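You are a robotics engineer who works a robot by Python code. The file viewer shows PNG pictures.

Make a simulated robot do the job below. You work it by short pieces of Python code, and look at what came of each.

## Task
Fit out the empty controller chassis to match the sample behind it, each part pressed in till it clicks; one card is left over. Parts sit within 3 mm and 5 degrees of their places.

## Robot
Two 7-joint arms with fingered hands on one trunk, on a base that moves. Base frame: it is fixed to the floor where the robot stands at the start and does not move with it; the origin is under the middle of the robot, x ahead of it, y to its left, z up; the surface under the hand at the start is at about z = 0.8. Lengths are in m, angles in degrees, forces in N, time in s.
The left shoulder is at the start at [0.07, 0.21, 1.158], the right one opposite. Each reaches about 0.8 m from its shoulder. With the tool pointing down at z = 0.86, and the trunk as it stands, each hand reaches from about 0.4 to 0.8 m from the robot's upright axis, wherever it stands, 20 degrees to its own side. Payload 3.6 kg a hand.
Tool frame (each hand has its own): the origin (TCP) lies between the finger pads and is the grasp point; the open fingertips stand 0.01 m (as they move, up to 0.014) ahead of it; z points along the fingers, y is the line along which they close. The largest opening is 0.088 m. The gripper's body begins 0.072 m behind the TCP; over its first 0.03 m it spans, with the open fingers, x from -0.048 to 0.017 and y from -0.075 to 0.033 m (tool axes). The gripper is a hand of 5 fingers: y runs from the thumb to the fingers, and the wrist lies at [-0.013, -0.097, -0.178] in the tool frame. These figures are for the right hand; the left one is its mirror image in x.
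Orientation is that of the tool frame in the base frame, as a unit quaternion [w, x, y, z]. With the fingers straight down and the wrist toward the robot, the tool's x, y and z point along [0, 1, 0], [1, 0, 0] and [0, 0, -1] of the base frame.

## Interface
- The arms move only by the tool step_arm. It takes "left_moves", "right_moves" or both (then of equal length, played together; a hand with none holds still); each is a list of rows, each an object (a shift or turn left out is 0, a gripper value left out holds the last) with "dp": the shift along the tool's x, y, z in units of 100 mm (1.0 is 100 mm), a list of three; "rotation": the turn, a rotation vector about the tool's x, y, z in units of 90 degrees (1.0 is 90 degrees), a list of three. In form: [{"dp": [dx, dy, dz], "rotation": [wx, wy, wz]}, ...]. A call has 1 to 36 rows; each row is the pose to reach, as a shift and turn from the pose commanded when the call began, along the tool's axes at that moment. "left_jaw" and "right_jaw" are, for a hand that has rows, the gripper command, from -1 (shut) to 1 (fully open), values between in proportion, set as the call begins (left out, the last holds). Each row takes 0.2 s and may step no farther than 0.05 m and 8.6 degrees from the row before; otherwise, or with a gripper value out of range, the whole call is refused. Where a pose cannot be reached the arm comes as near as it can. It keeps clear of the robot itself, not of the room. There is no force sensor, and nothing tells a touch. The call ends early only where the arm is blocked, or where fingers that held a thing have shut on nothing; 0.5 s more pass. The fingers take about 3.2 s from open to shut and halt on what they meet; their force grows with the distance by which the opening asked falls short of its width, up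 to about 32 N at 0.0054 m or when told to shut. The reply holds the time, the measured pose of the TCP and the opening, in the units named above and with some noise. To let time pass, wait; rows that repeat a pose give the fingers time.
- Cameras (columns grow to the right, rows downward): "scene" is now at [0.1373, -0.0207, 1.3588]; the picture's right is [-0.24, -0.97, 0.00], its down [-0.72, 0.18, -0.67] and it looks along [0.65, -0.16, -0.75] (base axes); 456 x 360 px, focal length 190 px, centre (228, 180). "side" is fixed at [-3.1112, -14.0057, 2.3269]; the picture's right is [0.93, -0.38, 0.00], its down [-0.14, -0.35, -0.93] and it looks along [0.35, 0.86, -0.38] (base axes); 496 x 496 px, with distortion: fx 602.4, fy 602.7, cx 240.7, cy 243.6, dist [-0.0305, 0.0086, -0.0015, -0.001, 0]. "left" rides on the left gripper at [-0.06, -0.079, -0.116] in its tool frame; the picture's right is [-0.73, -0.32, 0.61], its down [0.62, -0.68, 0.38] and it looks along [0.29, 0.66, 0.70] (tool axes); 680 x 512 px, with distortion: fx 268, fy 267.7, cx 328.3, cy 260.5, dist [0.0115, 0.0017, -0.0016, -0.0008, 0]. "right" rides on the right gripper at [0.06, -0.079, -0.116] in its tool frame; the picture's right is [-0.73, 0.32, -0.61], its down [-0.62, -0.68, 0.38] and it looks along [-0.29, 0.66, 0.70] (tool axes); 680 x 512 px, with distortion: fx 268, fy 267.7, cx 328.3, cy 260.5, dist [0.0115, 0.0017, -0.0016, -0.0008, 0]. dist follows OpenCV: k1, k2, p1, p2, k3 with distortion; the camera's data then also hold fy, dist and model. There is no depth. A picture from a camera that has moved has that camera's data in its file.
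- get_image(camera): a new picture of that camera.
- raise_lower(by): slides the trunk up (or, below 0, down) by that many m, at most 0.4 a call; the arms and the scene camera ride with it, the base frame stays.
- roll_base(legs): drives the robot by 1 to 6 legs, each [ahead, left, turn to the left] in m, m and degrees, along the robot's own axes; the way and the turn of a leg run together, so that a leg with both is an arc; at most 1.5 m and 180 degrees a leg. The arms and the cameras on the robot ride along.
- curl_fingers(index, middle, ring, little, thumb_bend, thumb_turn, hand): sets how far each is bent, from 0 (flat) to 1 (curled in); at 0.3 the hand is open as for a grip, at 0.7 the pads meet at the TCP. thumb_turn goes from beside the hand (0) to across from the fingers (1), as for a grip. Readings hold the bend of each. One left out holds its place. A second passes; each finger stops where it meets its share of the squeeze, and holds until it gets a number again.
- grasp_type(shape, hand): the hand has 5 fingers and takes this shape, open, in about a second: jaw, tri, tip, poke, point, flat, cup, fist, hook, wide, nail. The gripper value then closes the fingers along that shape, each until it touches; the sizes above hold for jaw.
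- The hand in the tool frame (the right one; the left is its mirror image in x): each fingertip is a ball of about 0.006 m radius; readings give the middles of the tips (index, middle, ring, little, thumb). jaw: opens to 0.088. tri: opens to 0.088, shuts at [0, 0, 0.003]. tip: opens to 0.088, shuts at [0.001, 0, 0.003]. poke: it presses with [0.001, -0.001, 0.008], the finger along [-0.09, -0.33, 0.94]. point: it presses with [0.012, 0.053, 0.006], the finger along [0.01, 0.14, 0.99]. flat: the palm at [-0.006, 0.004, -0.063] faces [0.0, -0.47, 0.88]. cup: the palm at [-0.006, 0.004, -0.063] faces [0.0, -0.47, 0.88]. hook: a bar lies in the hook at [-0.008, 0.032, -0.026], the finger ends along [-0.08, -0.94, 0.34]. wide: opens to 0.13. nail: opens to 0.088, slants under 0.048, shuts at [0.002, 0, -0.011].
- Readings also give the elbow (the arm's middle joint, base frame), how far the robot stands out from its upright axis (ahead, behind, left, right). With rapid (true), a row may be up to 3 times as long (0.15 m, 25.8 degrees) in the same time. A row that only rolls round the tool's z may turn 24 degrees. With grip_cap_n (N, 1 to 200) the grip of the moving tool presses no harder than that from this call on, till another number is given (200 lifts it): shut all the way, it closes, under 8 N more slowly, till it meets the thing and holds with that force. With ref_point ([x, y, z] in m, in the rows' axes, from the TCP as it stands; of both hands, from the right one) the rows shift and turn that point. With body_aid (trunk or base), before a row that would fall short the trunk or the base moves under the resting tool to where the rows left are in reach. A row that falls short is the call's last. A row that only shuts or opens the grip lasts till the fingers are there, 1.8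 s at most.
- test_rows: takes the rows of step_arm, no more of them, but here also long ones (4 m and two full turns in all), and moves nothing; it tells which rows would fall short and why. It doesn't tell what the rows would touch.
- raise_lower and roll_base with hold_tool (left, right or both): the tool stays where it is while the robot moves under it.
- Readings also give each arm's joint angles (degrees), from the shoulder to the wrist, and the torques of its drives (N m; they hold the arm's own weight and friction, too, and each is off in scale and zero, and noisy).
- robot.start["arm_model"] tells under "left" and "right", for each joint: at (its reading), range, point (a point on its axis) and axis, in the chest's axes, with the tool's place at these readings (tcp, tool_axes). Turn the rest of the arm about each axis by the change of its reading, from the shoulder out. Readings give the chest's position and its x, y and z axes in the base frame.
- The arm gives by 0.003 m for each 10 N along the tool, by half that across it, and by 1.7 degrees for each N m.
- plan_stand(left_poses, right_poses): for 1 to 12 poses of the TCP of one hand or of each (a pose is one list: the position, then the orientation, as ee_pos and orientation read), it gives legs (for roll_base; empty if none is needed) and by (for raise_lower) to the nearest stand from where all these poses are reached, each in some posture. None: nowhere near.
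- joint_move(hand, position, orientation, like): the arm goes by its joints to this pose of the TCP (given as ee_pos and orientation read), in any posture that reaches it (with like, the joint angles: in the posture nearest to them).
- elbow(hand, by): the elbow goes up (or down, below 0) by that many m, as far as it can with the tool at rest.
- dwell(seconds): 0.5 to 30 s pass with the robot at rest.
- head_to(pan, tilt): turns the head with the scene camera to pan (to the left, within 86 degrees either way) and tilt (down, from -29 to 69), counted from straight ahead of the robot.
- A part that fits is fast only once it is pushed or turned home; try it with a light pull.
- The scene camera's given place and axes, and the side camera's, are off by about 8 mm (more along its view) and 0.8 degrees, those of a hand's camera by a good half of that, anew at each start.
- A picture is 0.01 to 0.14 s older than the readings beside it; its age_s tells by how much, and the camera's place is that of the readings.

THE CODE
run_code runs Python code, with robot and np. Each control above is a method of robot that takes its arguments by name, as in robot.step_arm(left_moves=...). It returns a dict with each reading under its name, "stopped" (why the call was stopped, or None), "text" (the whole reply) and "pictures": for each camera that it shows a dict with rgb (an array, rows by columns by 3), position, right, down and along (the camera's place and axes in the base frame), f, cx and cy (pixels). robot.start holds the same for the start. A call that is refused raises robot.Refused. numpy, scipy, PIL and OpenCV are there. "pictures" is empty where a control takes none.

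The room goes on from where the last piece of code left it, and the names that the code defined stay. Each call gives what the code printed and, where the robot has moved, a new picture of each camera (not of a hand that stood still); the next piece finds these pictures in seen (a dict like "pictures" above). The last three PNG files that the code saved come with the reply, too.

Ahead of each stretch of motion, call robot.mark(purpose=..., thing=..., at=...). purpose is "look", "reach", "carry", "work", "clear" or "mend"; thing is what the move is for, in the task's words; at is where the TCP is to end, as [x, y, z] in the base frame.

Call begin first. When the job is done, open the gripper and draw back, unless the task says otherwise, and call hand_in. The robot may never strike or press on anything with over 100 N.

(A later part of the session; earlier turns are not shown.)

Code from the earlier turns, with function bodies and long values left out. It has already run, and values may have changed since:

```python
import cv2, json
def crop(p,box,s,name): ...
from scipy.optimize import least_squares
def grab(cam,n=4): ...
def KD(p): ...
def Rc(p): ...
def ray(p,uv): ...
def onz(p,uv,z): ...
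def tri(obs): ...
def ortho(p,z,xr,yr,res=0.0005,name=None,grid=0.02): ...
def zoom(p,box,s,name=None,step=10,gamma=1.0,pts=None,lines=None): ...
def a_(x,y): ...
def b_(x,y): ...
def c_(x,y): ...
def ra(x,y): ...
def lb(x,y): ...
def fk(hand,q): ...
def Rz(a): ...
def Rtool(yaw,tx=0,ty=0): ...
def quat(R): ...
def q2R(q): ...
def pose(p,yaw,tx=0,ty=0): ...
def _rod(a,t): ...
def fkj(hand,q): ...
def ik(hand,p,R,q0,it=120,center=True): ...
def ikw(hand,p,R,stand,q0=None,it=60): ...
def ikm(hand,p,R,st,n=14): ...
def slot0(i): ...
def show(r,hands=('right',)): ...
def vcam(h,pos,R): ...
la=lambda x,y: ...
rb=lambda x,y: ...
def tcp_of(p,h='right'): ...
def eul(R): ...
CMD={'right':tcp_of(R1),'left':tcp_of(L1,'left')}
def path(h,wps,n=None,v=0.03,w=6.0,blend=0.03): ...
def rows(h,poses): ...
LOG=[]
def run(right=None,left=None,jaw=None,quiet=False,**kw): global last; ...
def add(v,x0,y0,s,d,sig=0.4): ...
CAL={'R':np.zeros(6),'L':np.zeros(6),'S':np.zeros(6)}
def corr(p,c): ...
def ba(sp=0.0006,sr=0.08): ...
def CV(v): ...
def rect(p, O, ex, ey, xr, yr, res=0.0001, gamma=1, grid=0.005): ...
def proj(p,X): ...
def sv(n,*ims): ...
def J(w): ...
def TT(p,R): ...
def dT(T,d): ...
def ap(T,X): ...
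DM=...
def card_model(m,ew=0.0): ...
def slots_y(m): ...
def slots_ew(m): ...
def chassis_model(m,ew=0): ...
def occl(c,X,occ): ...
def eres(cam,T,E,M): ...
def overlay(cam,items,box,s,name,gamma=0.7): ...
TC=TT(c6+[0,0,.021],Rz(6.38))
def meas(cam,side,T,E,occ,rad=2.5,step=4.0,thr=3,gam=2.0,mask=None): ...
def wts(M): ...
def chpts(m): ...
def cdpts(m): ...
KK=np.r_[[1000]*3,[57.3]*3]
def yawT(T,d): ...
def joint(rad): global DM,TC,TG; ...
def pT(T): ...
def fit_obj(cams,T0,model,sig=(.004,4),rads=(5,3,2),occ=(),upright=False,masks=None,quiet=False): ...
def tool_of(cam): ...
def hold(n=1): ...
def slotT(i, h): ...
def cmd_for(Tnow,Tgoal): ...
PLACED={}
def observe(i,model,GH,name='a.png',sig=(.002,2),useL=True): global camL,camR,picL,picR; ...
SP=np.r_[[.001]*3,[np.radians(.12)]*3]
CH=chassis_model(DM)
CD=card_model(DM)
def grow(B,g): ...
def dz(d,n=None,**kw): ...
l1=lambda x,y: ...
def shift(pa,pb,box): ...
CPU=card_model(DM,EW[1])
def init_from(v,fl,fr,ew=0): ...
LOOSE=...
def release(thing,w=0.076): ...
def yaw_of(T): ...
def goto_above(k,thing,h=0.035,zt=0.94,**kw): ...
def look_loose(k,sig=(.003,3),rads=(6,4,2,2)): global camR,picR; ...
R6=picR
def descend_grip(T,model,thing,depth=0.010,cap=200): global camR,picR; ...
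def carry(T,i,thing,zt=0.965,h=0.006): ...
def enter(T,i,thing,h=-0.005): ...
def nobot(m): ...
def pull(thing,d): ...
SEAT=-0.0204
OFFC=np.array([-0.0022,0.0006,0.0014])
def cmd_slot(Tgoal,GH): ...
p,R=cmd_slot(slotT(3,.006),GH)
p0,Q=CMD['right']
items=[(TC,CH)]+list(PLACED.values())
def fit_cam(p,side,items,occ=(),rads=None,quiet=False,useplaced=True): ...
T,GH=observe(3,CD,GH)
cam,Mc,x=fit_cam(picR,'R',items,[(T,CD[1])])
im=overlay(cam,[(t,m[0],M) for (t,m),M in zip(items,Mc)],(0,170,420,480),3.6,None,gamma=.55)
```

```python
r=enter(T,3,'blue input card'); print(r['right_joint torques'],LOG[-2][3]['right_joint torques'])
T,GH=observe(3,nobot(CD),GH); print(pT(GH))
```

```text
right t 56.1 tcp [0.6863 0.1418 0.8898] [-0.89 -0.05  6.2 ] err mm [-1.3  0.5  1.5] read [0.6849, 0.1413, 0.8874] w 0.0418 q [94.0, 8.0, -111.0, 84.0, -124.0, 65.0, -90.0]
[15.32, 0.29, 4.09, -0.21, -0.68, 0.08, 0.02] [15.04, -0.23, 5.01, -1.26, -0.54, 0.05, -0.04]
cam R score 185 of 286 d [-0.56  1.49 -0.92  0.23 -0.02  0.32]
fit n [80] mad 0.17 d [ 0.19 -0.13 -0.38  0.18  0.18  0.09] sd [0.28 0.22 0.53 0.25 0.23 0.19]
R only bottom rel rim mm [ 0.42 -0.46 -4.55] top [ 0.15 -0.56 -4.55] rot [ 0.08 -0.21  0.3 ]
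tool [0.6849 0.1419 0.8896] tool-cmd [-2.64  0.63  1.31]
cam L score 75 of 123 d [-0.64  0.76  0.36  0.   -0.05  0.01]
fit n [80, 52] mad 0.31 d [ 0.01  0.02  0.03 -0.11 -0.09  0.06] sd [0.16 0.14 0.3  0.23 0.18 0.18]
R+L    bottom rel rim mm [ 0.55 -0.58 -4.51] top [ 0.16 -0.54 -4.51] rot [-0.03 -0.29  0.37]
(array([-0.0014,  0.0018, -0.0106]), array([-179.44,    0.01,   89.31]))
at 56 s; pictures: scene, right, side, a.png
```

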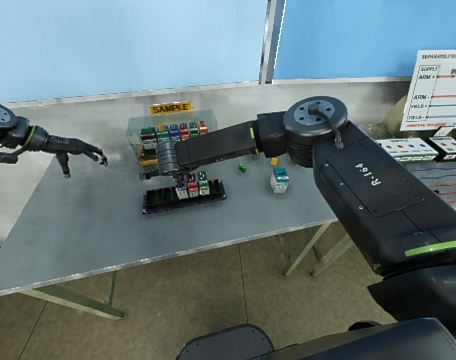

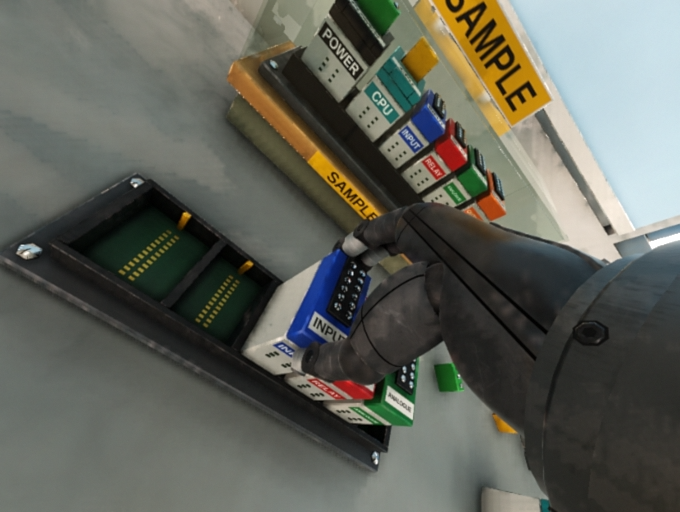

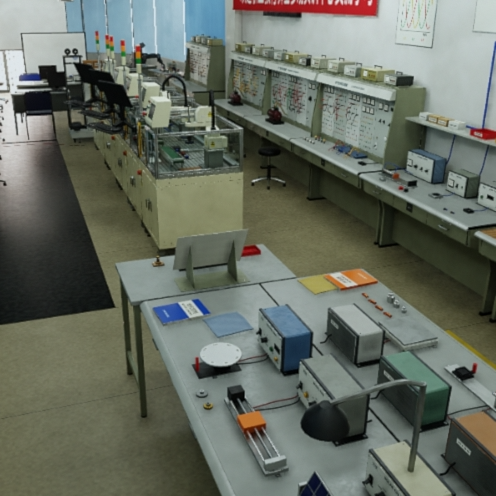

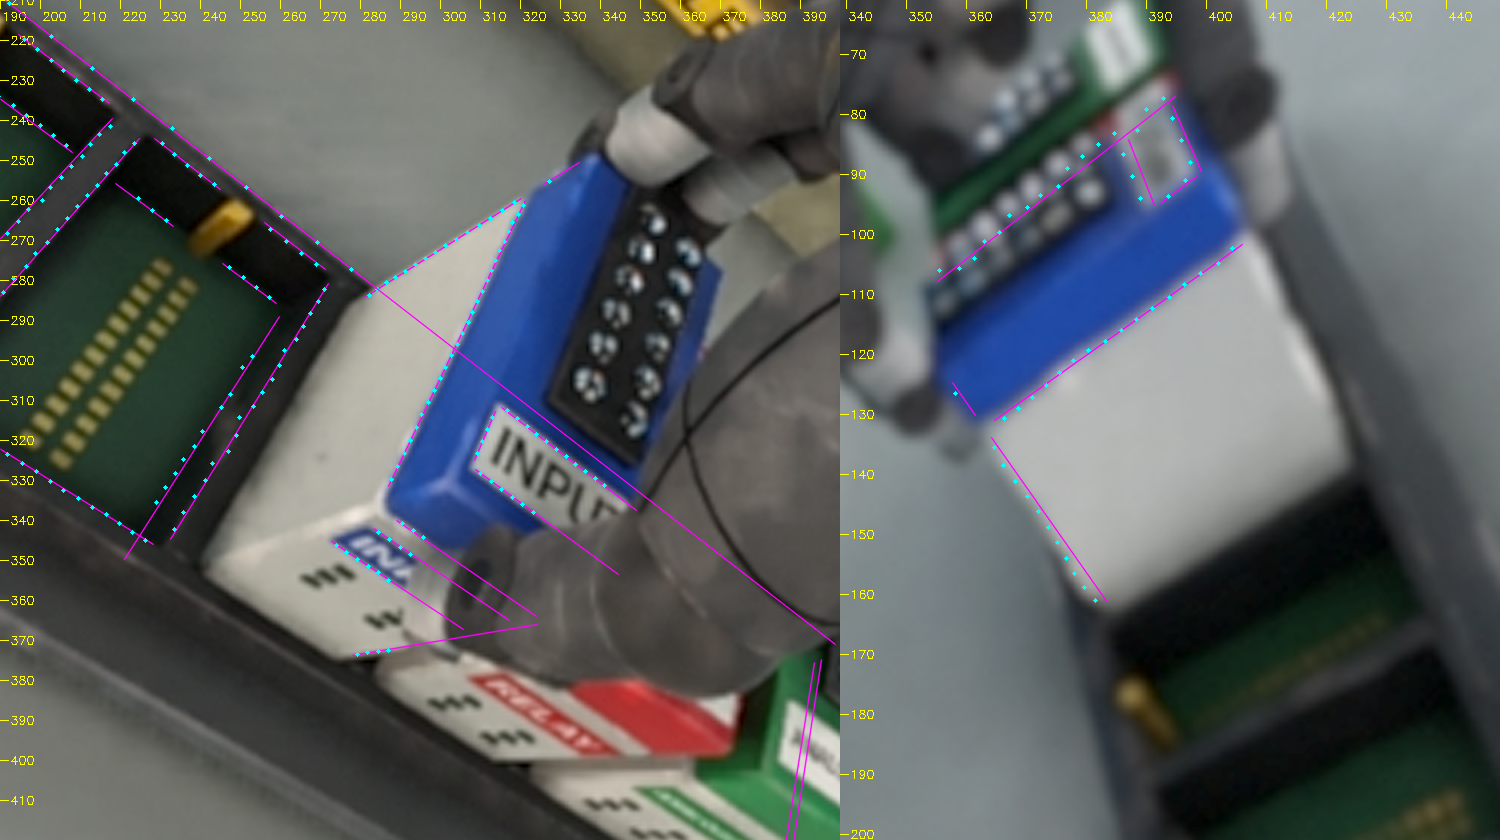

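```python
def depth(T,i): return (np.linalg.inv(slotT(i,0))@T)[2,3]
def press_pull(T,GH,i,model,thing,useL=True):
    d=SEAT-depth(T,i)-0.008
    robot.mark(purpose='work',thing=thing,at=(CMD['right'][0]+[0,0,d]).tolist())
    r=dz(d,7); T,GH=observe(i,nobot(model),GH,useL=useL)
    if depth(T,i)<-0.019 and not r['stopped']:
        r=pull(thing,0.011); T,GH=observe(i,nobot(model),GH,useL=useL)
    return T,GH
T,GH=press_pull(T,GH,3,CD,'blue input card')
```

```text
right t 57.8 tcp [0.6854 0.1411 0.8717] [-0.79 -0.17  6.08] err mm [-2.1 -0.1  7.3] read [0.6852, 0.141, 0.8722] w 0.0419 q [92.0, 7.0, -112.0, 82.0, -126.0, 64.0, -89.0]
tq [7.82, -1.53, 0.8, 1.03, 0.73, -0.12, -0.02] tips [[0.007, 0.034, 0.0034], [-0.008, 0.0336, 0.0029], [-0.0016, -0.0304, 0.0036]]
cam R score 171 of 286 d [-1.03  0.23 -1.63  0.38  0.26  0.25]
fit n [72] mad 0.19 d [ 0.11 -0.18  1.57  0.39  0.49 -0.14] sd [0.32 0.25 0.6  0.32 0.25 0.22]
R only bottom rel rim mm [  0.26   0.08 -19.8 ] top [  0.02  -0.26 -19.81] rot [ 0.26 -0.19  0.13]
tool [0.6847 0.1423 0.8727] tool-cmd [-2.86  1.06  8.31]
cam L score 73 of 121 d [-0.07  0.05  1.79 -0.1  -0.01 -0.02]
fit n [71, 50] mad 0.47 d [ 0.55 -0.34 -0.93 -0.03  0.19  0.27] sd [0.19 0.16 0.32 0.29 0.21 0.24]
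R+L    bottom rel rim mm [  0.57  -0.29 -20.74] top [  0.57  -0.59 -20.74] rot [ 0.24 -0.    0.39]
right t 58.8 tcp [0.685  0.1413 0.8732] [-1.01  0.17  6.01] err mm [-2.5  0.1 -2.1] read [0.6849, 0.1409, 0.8719] w 0.0415 q [92.0, 8.0, -112.0, 83.0, -125.0, 64.0, -89.0]
tq [18.47, -1.23, 6.46, -0.29, -0.62, -0.06, 0.09] tips [[0.007, 0.034, 0.0034], [-0.008, 0.0336, 0.0029], [-0.0016, -0.0304, 0.0036]]
cam R score 188 of 302 d [-0.34  0.42 -0.84  0.41  0.07  0.32]
fit n [74] mad 0.19 d [-0.57  0.27 -0.49  0.16 -0.44 -0.17] sd [0.29 0.25 0.54 0.33 0.23 0.21]
R only bottom rel rim mm [  0.27  -0.01 -20.17] top [  0.23  -0.5  -20.17] rot [ 0.37 -0.03  0.2 ]
tool [0.6849 0.1422 0.8738] tool-cmd [-2.69  0.9  -1.62]
cam L score 77 of 129 d [-0.17 -0.87  1.23  0.03  0.   -0.  ]
fit n [74, 47] mad 0.4 d [ 0.22 -0.12 -0.35 -0.12 -0.01  0.15] sd [0.17 0.16 0.31 0.28 0.19 0.21]
R+L    bottom rel rim mm [  0.5   -0.28 -20.52] top [  0.45  -0.61 -20.52] rot [ 0.25 -0.04  0.34]
at 59 s; pictures: scene, right, side, a.png
```

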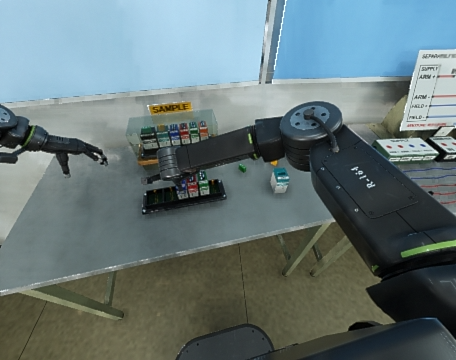

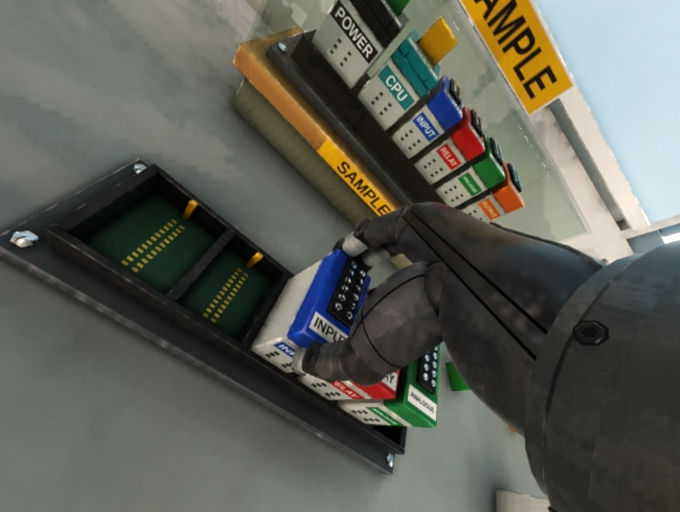

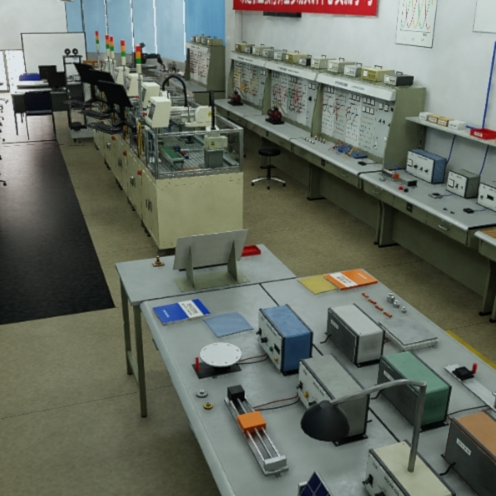

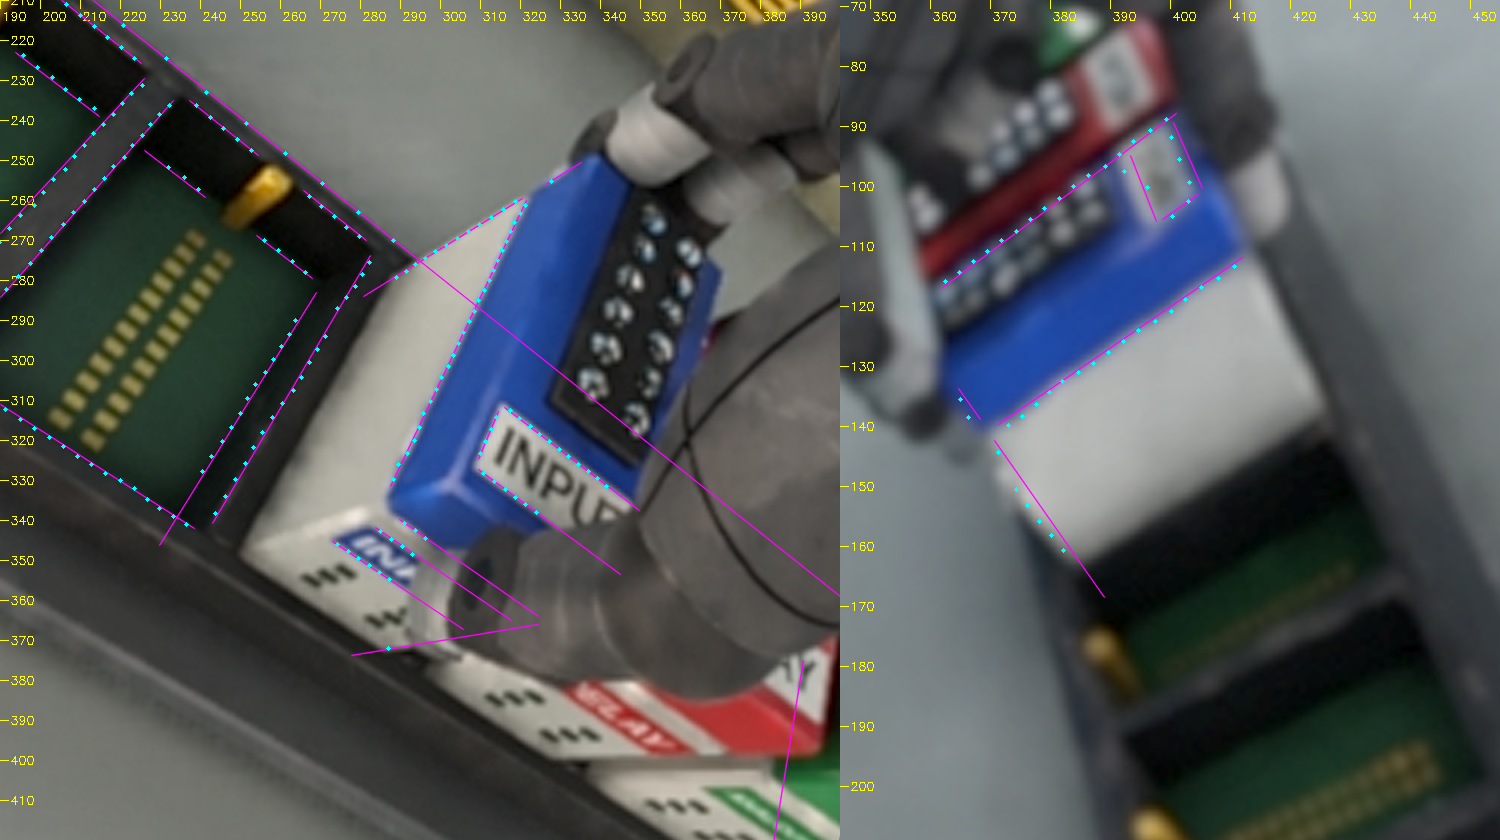

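```python
PLACED['blue']=(slotT(3,SEAT),nobot(CD)); LOOSE.pop('blue')
r=release('blue input card')
r=goto_above('cpu','CPU module',zt=0.935)
T=look_loose('cpu'); R11=picR
sv('b.png',rect(camR,T[:3,3],-T[:3,1],T[:3,0],(-.03,.03),(-.04,.04),gamma=.7),rect(corr(R6,CAL['R']),T[:3,3],-T[:3,1],T[:3,0],(-.03,.03),(-.04,.04),gamma=.7))
```

```text
right t 60.6 tcp [0.684  0.1425 0.8765] [-0.93  0.13  6.12] err mm [-3.6  1.2  1.1] read [0.6836, 0.1418, 0.8747] w 0.078 q [92.0, 8.0, -112.0, 83.0, -125.0, 64.0, -90.0]
right t 65.5 tcp [ 0.6945 -0.208   0.9076] [-0.17  0.02 -1.64] err mm [-2.8 -0.2  0.5] read [0.6945, -0.2079, 0.9076] w 0.0778 q [106.0, 63.0, -122.0, 108.0, -126.0, 51.0, -111.0]
fit n [183] mad 0.22 d [-1.61  0.24 -0.94 -0.    0.    0.17] sd [0.08 0.07 0.21 0.01 0.01 0.11]
cpu (array([ 0.694 , -0.2069,  0.8722]), array([-0.  ,  0.  , -1.38]))
at 66 s; pictures: scene, right, side, a.png, b.png
```

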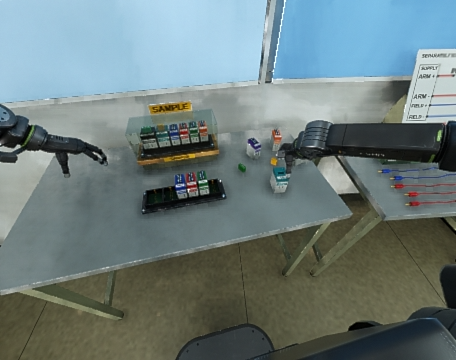

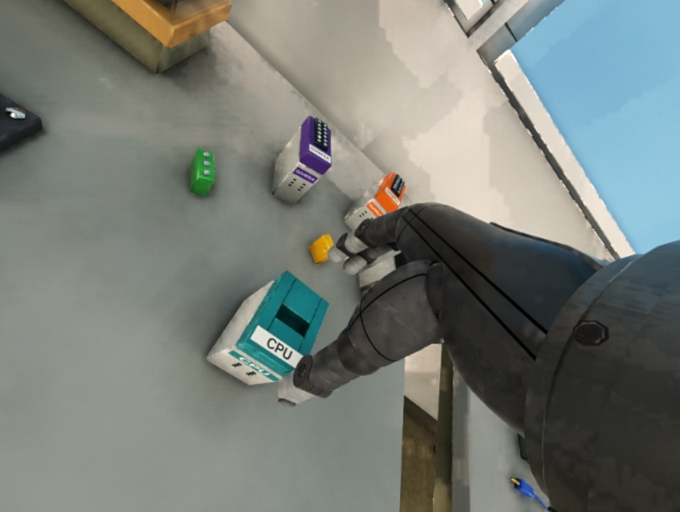

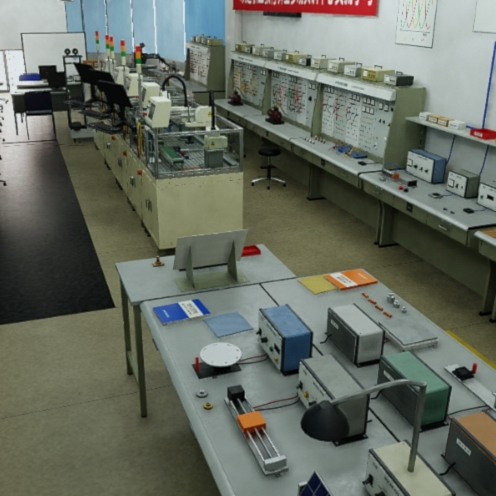

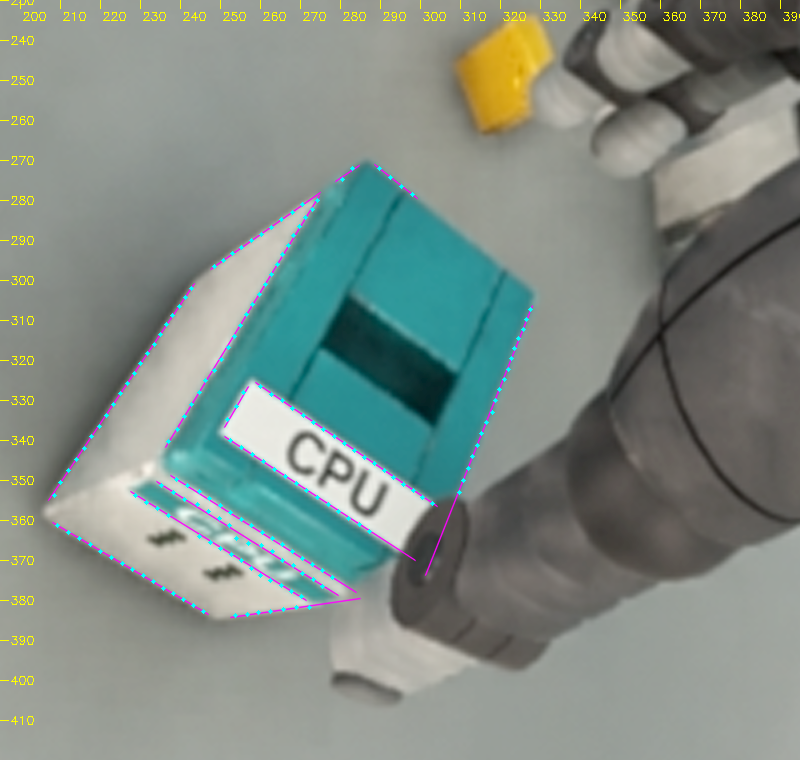

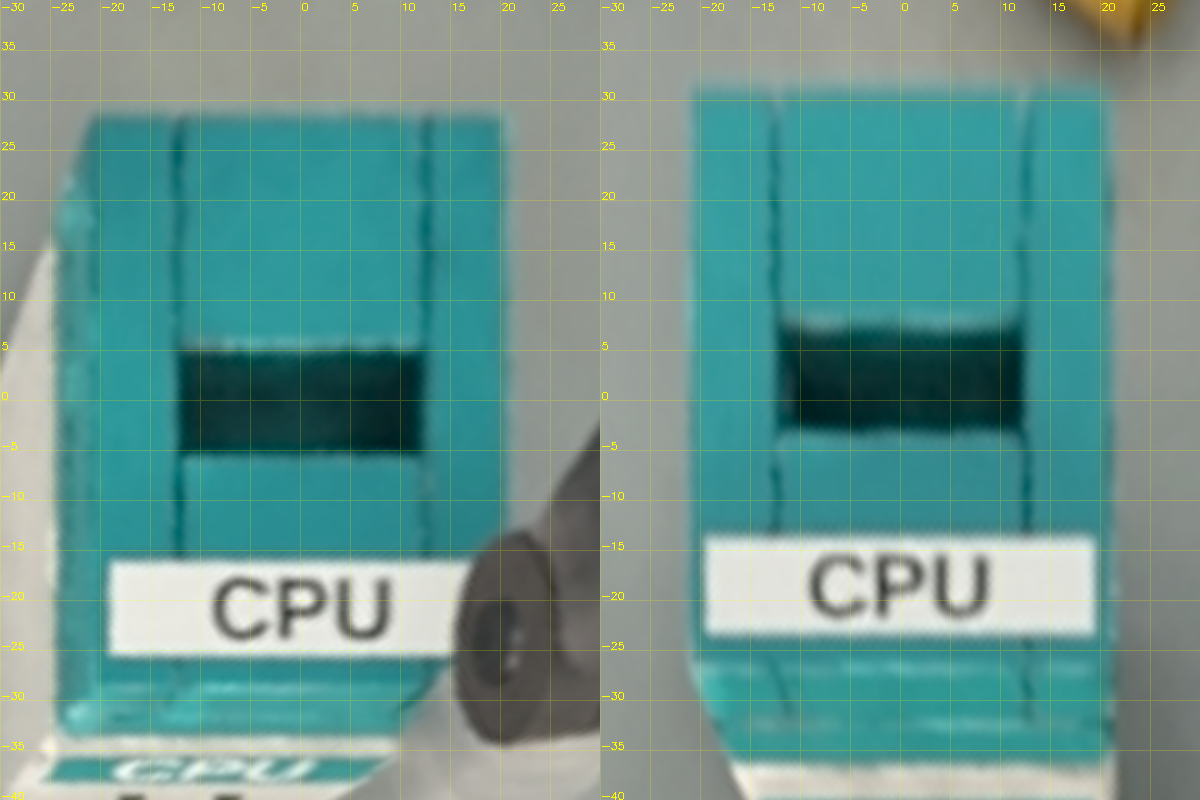

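```python
TCPU0=T.copy()
T,GH=descend_grip(T,CPU,'CPU module'); R12=picR
def carry(GH,i,thing,zt=0.982,h=0.006,via=()):
    p,R=cmd_slot(slotT(i,h),GH); p0,Q=CMD['right']
    robot.mark(purpose='carry',thing=thing,at=p.tolist())
    return run(path('right',[([p0[0],p0[1],zt-0.03],Q),*via,([p[0],p[1],zt],R),(p,R)],v=0.027,blend=0.02))
OFFC=np.array([-0.0026,0.0009,0.001])
if GH is not None and np.abs(GH[:3,3]-[0,0,-.01]).max()<.005 and last['right_width']>0.04:
    r=carry(GH,2,'CPU module',via=[([.69,-.08,.982],Rtool(1))])
    T,GH=observe(2,CPU,GH); print(pT(GH))
```

```text
right t 66.9 tcp [ 0.6926 -0.2059  0.863 ] [ 0.01  0.18 -1.16] err mm [-3.2  0.3  1.3] read [0.6948, -0.2082, 0.8622] w 0.0778 q [99.0, 61.0, -123.0, 105.0, -132.0, 47.0, -106.0]
right t 69.0 tcp [ 0.6926 -0.2055  0.8629] [-0.    0.23 -1.11] err mm [-3.2  0.7  1.1] read [0.6947, -0.2079, 0.8619] w 0.0433 q [99.0, 61.0, -123.0, 105.0, -132.0, 47.0, -106.0]
[[0.0075, 0.0318, 0.0036], [-0.0081, 0.0298, 0.0026], [0.0014, -0.0329, 0.0035]]
fit n [143] mad 0.2 d [-2.47  0.8   1.22  0.01  0.15 -0.92] sd [0.21 0.14 0.4  0.08 0.11 0.12]
(array([ 0.6915, -0.2061,  0.8734]), array([ 0.01,  0.15, -2.3 ])) (array([-0.0006, -0.0011, -0.0106]), array([-179.99,    0.08,   91.19]))
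right t 75.3 tcp [0.6836 0.1831 0.9012] [-0.32  0.16  7.5 ] err mm [-1.7 -0.7  2.1] read [0.6844, 0.1845, 0.8991] w 0.0425 q [95.0, 1.0, -112.0, 77.0, -120.0, 64.0, -92.0]
cam R score 141 of 260 d [-4.06  0.73 -0.67  0.3   0.74  0.14]
fit n [141] mad 0.18 d [-0.05  0.33 -0.4  -1.53 -0.46  0.78] sd [0.22 0.14 0.42 0.08 0.11 0.12]
R only bottom rel rim mm [ 1.   -2.34  5.87] top [-0.45  0.46  5.81] rot [-2.16 -1.09  0.46]
tool [0.6824 0.1847 0.9003] tool-cmd [-2.88  0.88  1.21]
cam L score 48 of 103 d [-0.12 -0.72  2.22 -0.08 -0.04 -0.04]
fit n [138, 69] mad 0.26 d [ 0.23 -0.1  -0.43  0.    0.09  0.06] sd [0.13 0.09 0.25 0.07 0.08 0.11]
R+L    bottom rel rim mm [ 1.11 -2.45  5.45] top [-0.21  0.34  5.38] rot [-2.15 -1.    0.51]
(array([-0.0004, -0.0009, -0.0097]), array([178.48,   0.43,  90.35]))
at 75 s; pictures: scene, right, side, b.png, a.png
```

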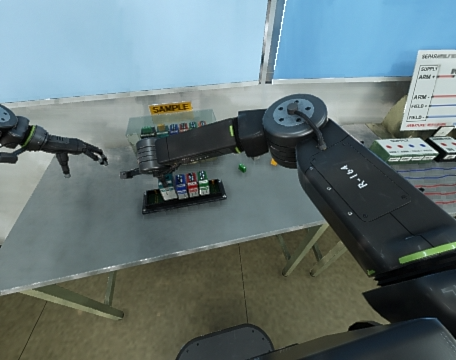

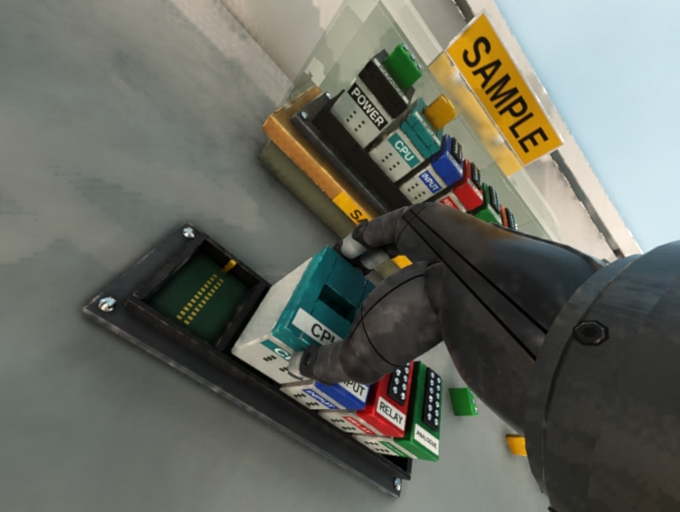

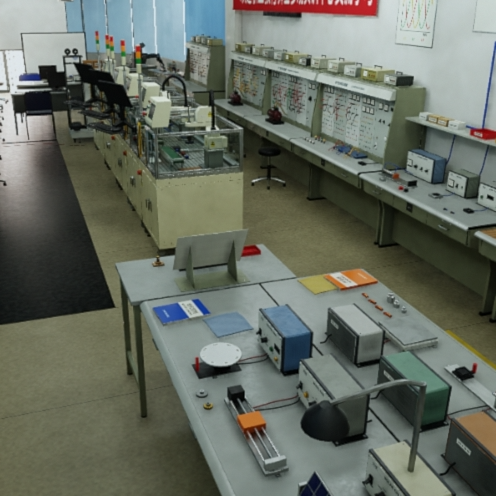

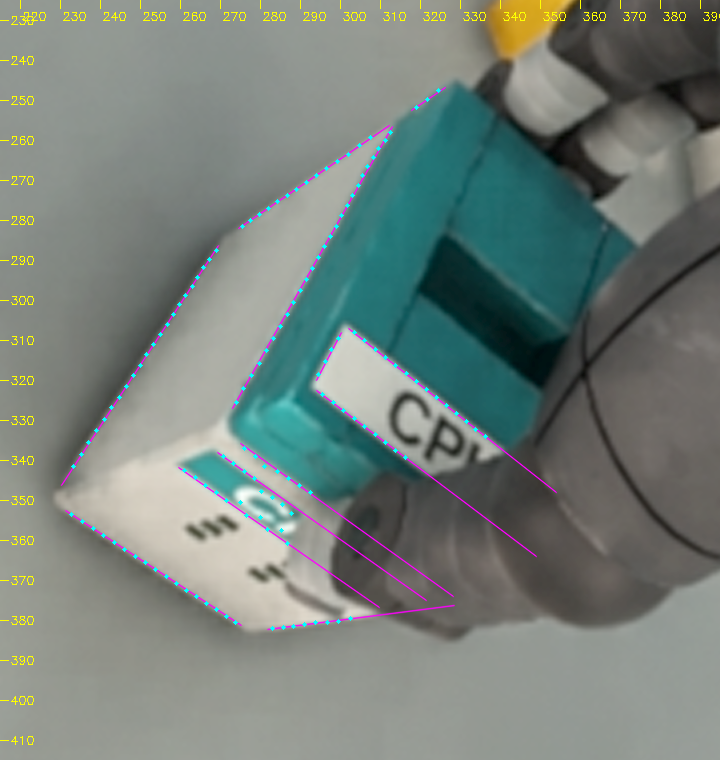

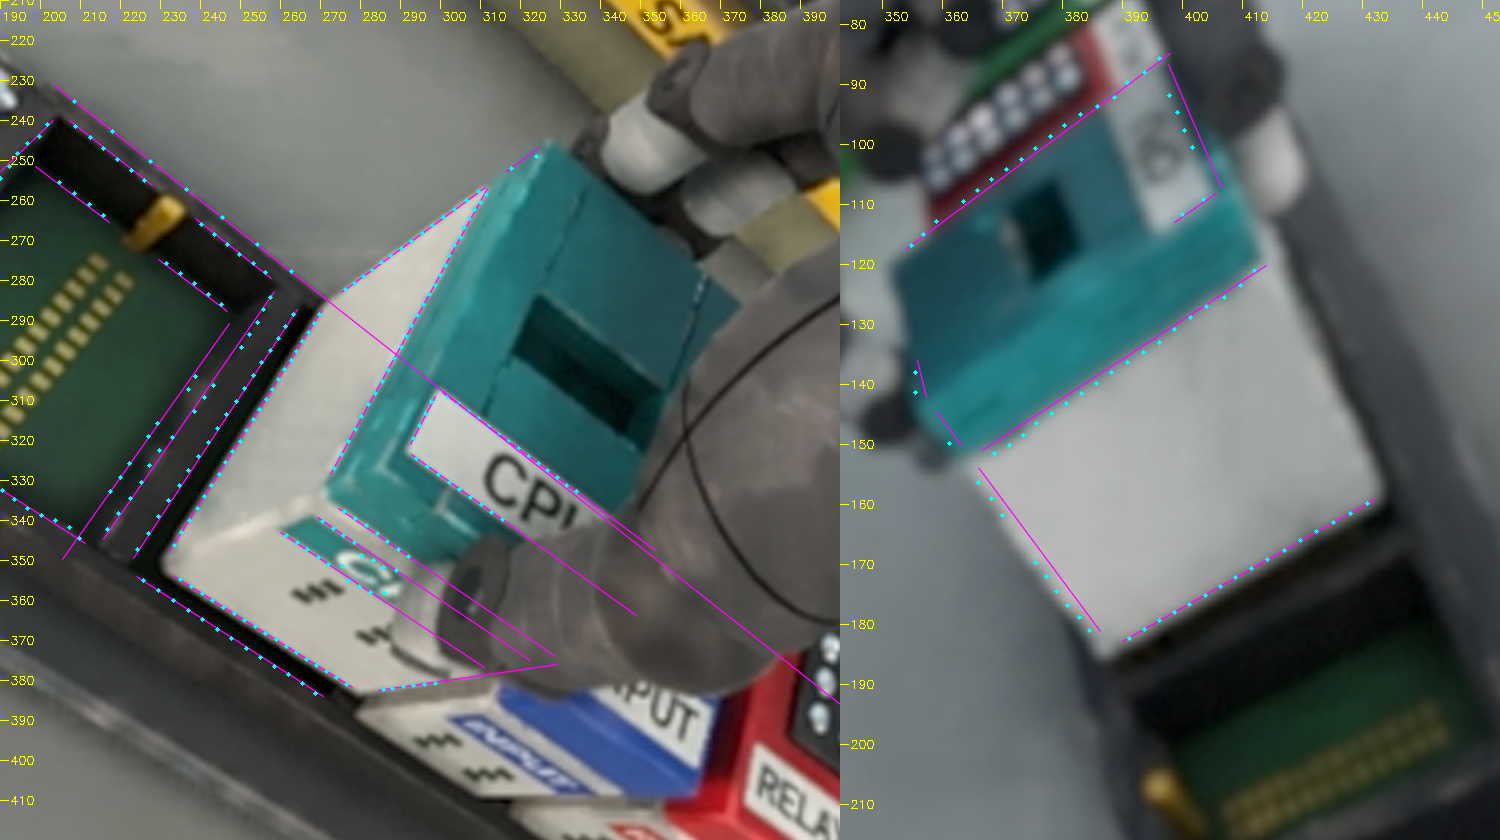

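```python
def showcam(pic,occ,box,s,name='a.png',side='R',**kw):
    items=[(TC,CH)]+list(PLACED.values())
    cam,Mc,x=fit_cam(pic,side,items,occ,**kw)
    im=overlay(cam,[(t,m[0],M) for (t,m),M in zip(items,Mc)],box,s,None,gamma=.55)
    for k,pp in chpts(DM).items():
        u=(proj(cam,ap(TC,pp))[0]-box[:2])*s
        if np.abs(u).max()<1e4: cv2.circle(im,(int(round(u[0])),int(round(u[1]))),3,(255,0,0),-1)
    sv(name,im); return cam
showcam(picR,[(T,CPU[1])],(70,210,460,505),4);
showcam(picR,[(T,CPU[1])],(70,210,460,505),4,'b.png',useplaced=False);
```

```text
cam R score 134 of 251 d [-4.04  0.75 -0.7   0.3   0.74  0.14]
cam R score 93 of 133 d [-1.57 -0.58 -0.37 -0.07  0.12  0.08]
at 75 s; pictures: a.png, b.png
```

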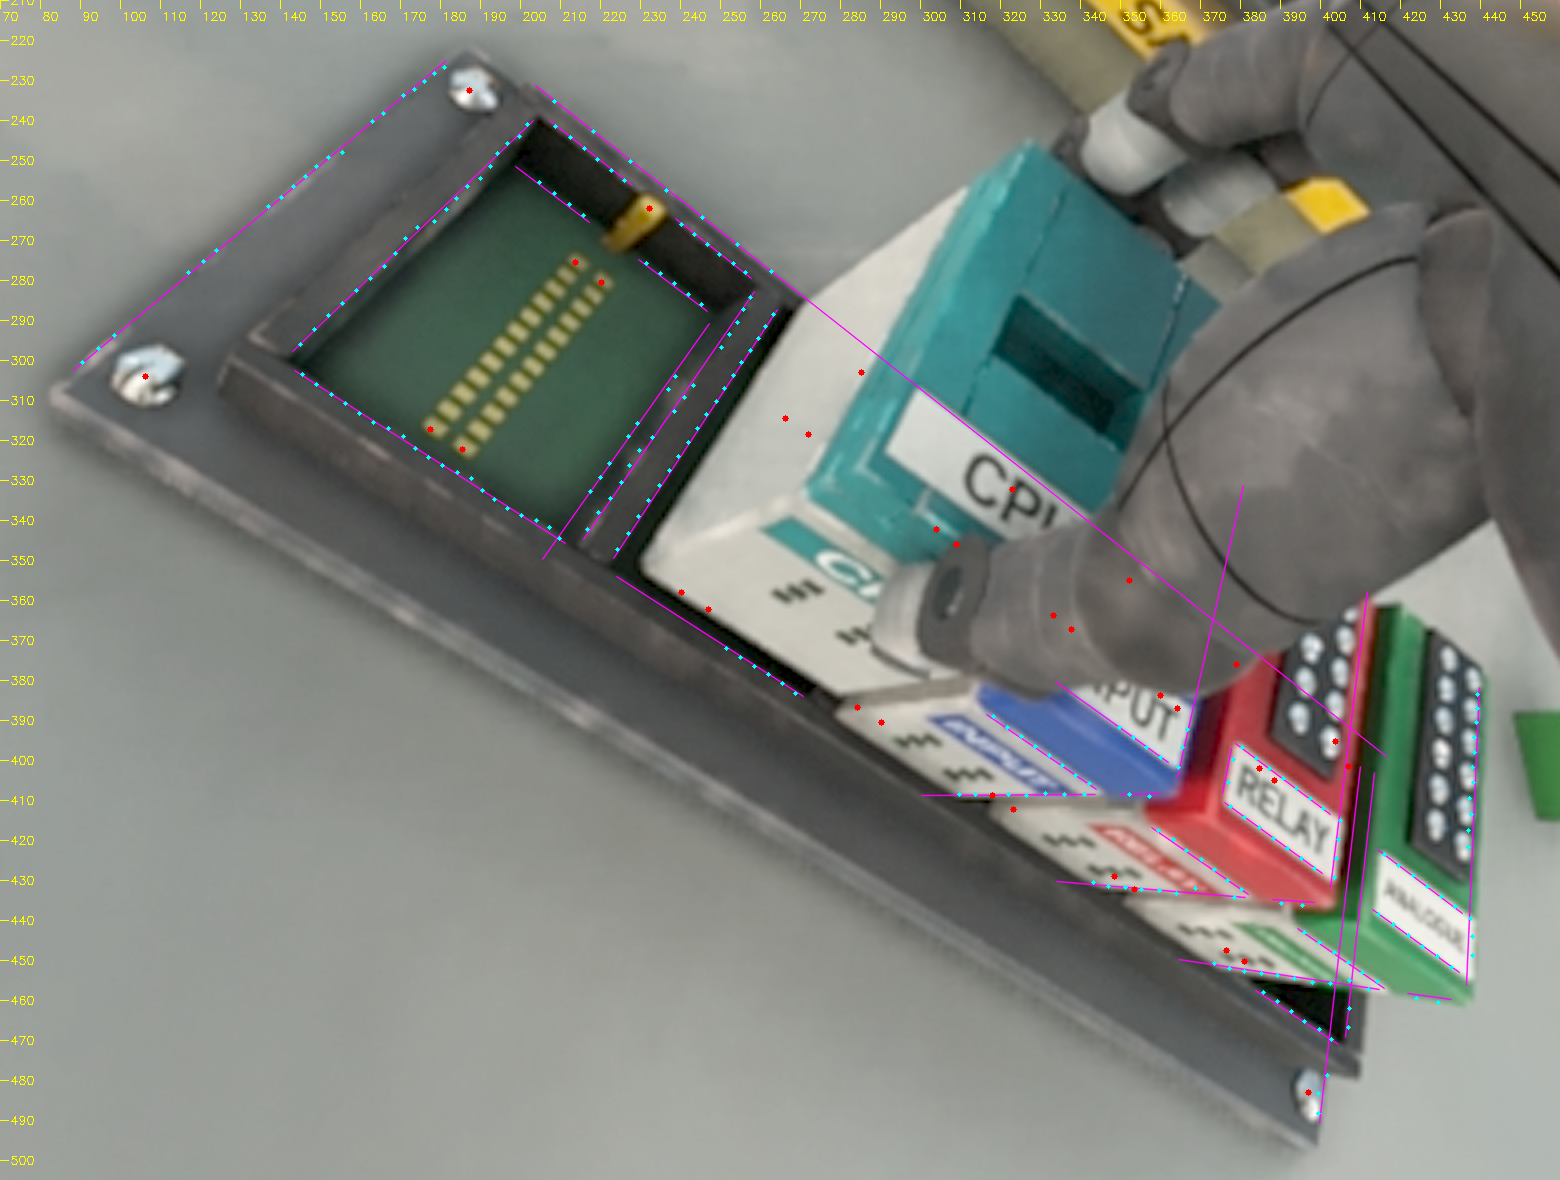

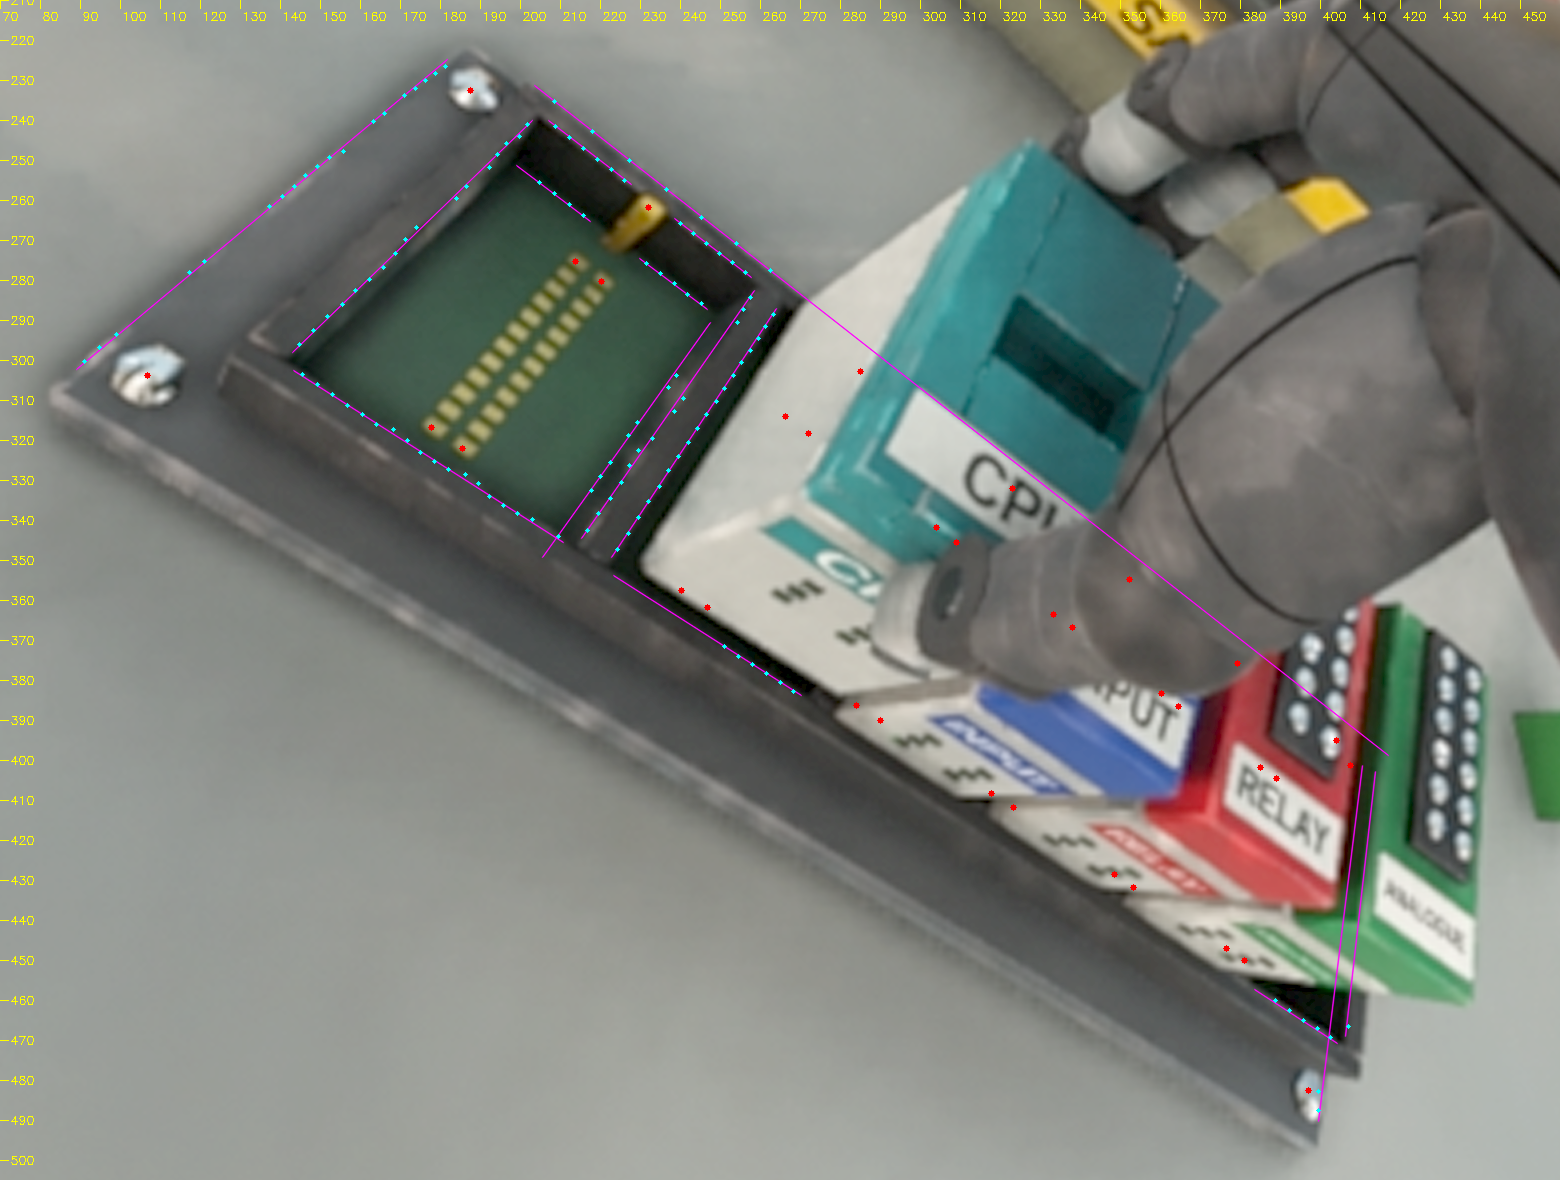

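```python
fit_cam.__defaults__=((),None,False,False)
SP=np.r_[[.001]*3,[np.radians(.1)]*3]
T,GH=observe(2,CPU,GH)
def settle(T,i,thing,h=0.002):
    p,R=cmd_for(T,slotT(i,h)); robot.mark(purpose='carry',thing=thing,at=p.tolist()); return run(path('right',[(p,R)],n=2))
r=settle(T,2,'CPU module')
T,GH=observe(2,CPU,GH); print(pT(GH))
```

```text
cam R score 99 of 141 d [-1.44 -0.53 -0.43 -0.06  0.1   0.09]
fit n [140] mad 0.17 d [-0.21  0.1   0.4  -0.   -0.09 -0.05] sd [0.22 0.13 0.43 0.08 0.11 0.12]
R only bottom rel rim mm [ 0.81 -2.53  6.45] top [ 0.26 -0.09  6.41] rot [-1.87 -0.4   0.52]
tool [0.683  0.1843 0.9009] tool-cmd [-2.26  0.46  1.83]
cam L score 47 of 82 d [-0.94 -0.24  0.25 -0.03 -0.08 -0.08]
fit n [139, 74] mad 0.32 d [ 0.33 -0.16 -0.62  0.01  0.14  0.09] sd [0.15 0.1  0.29 0.07 0.08 0.11]
R+L    bottom rel rim mm [ 0.96 -2.69  5.83] top [ 0.6  -0.27  5.79] rot [-1.86 -0.26  0.6 ]
right t 76.1 tcp [0.6819 0.1848 0.8967] [1.62 0.3  6.92] err mm [-2.6  0.4  1.4] read [0.6837, 0.1845, 0.8956] w 0.0425 q [94.0, 2.0, -112.0, 78.0, -120.0, 62.0, -90.0]
cam R score 74 of 101 d [ 0.05 -0.39  0.11 -0.01  0.02  0.03]
fit n [143] mad 0.14 d [-0.31  0.17  0.6  -0.03 -0.15 -0.2 ] sd [0.22 0.14 0.43 0.08 0.11 0.11]
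R only bottom rel rim mm [-0.05  0.38  2.3 ] top [-0.35  0.27  2.3 ] rot [ 0.09 -0.23 -0.1 ]
tool [0.6823 0.1849 0.8969] tool-cmd [-2.28  0.54  1.57]
cam L score 45 of 68 d [-0.95 -0.23  0.26  0.01 -0.05 -0.03]
fit n [139, 80] mad 0.29 d [ 0.29 -0.14 -0.56  0.02  0.12  0.06] sd [0.13 0.09 0.25 0.07 0.08 0.11]
R+L    bottom rel rim mm [0.08 0.26 1.74] top [-0.06  0.13  1.74] rot [ 0.1  -0.11 -0.04]
(array([-0.0004, -0.0008, -0.0096]), array([178.48,   0.4 ,  90.46]))
at 76 s; pictures: scene, right, side, a.png
```

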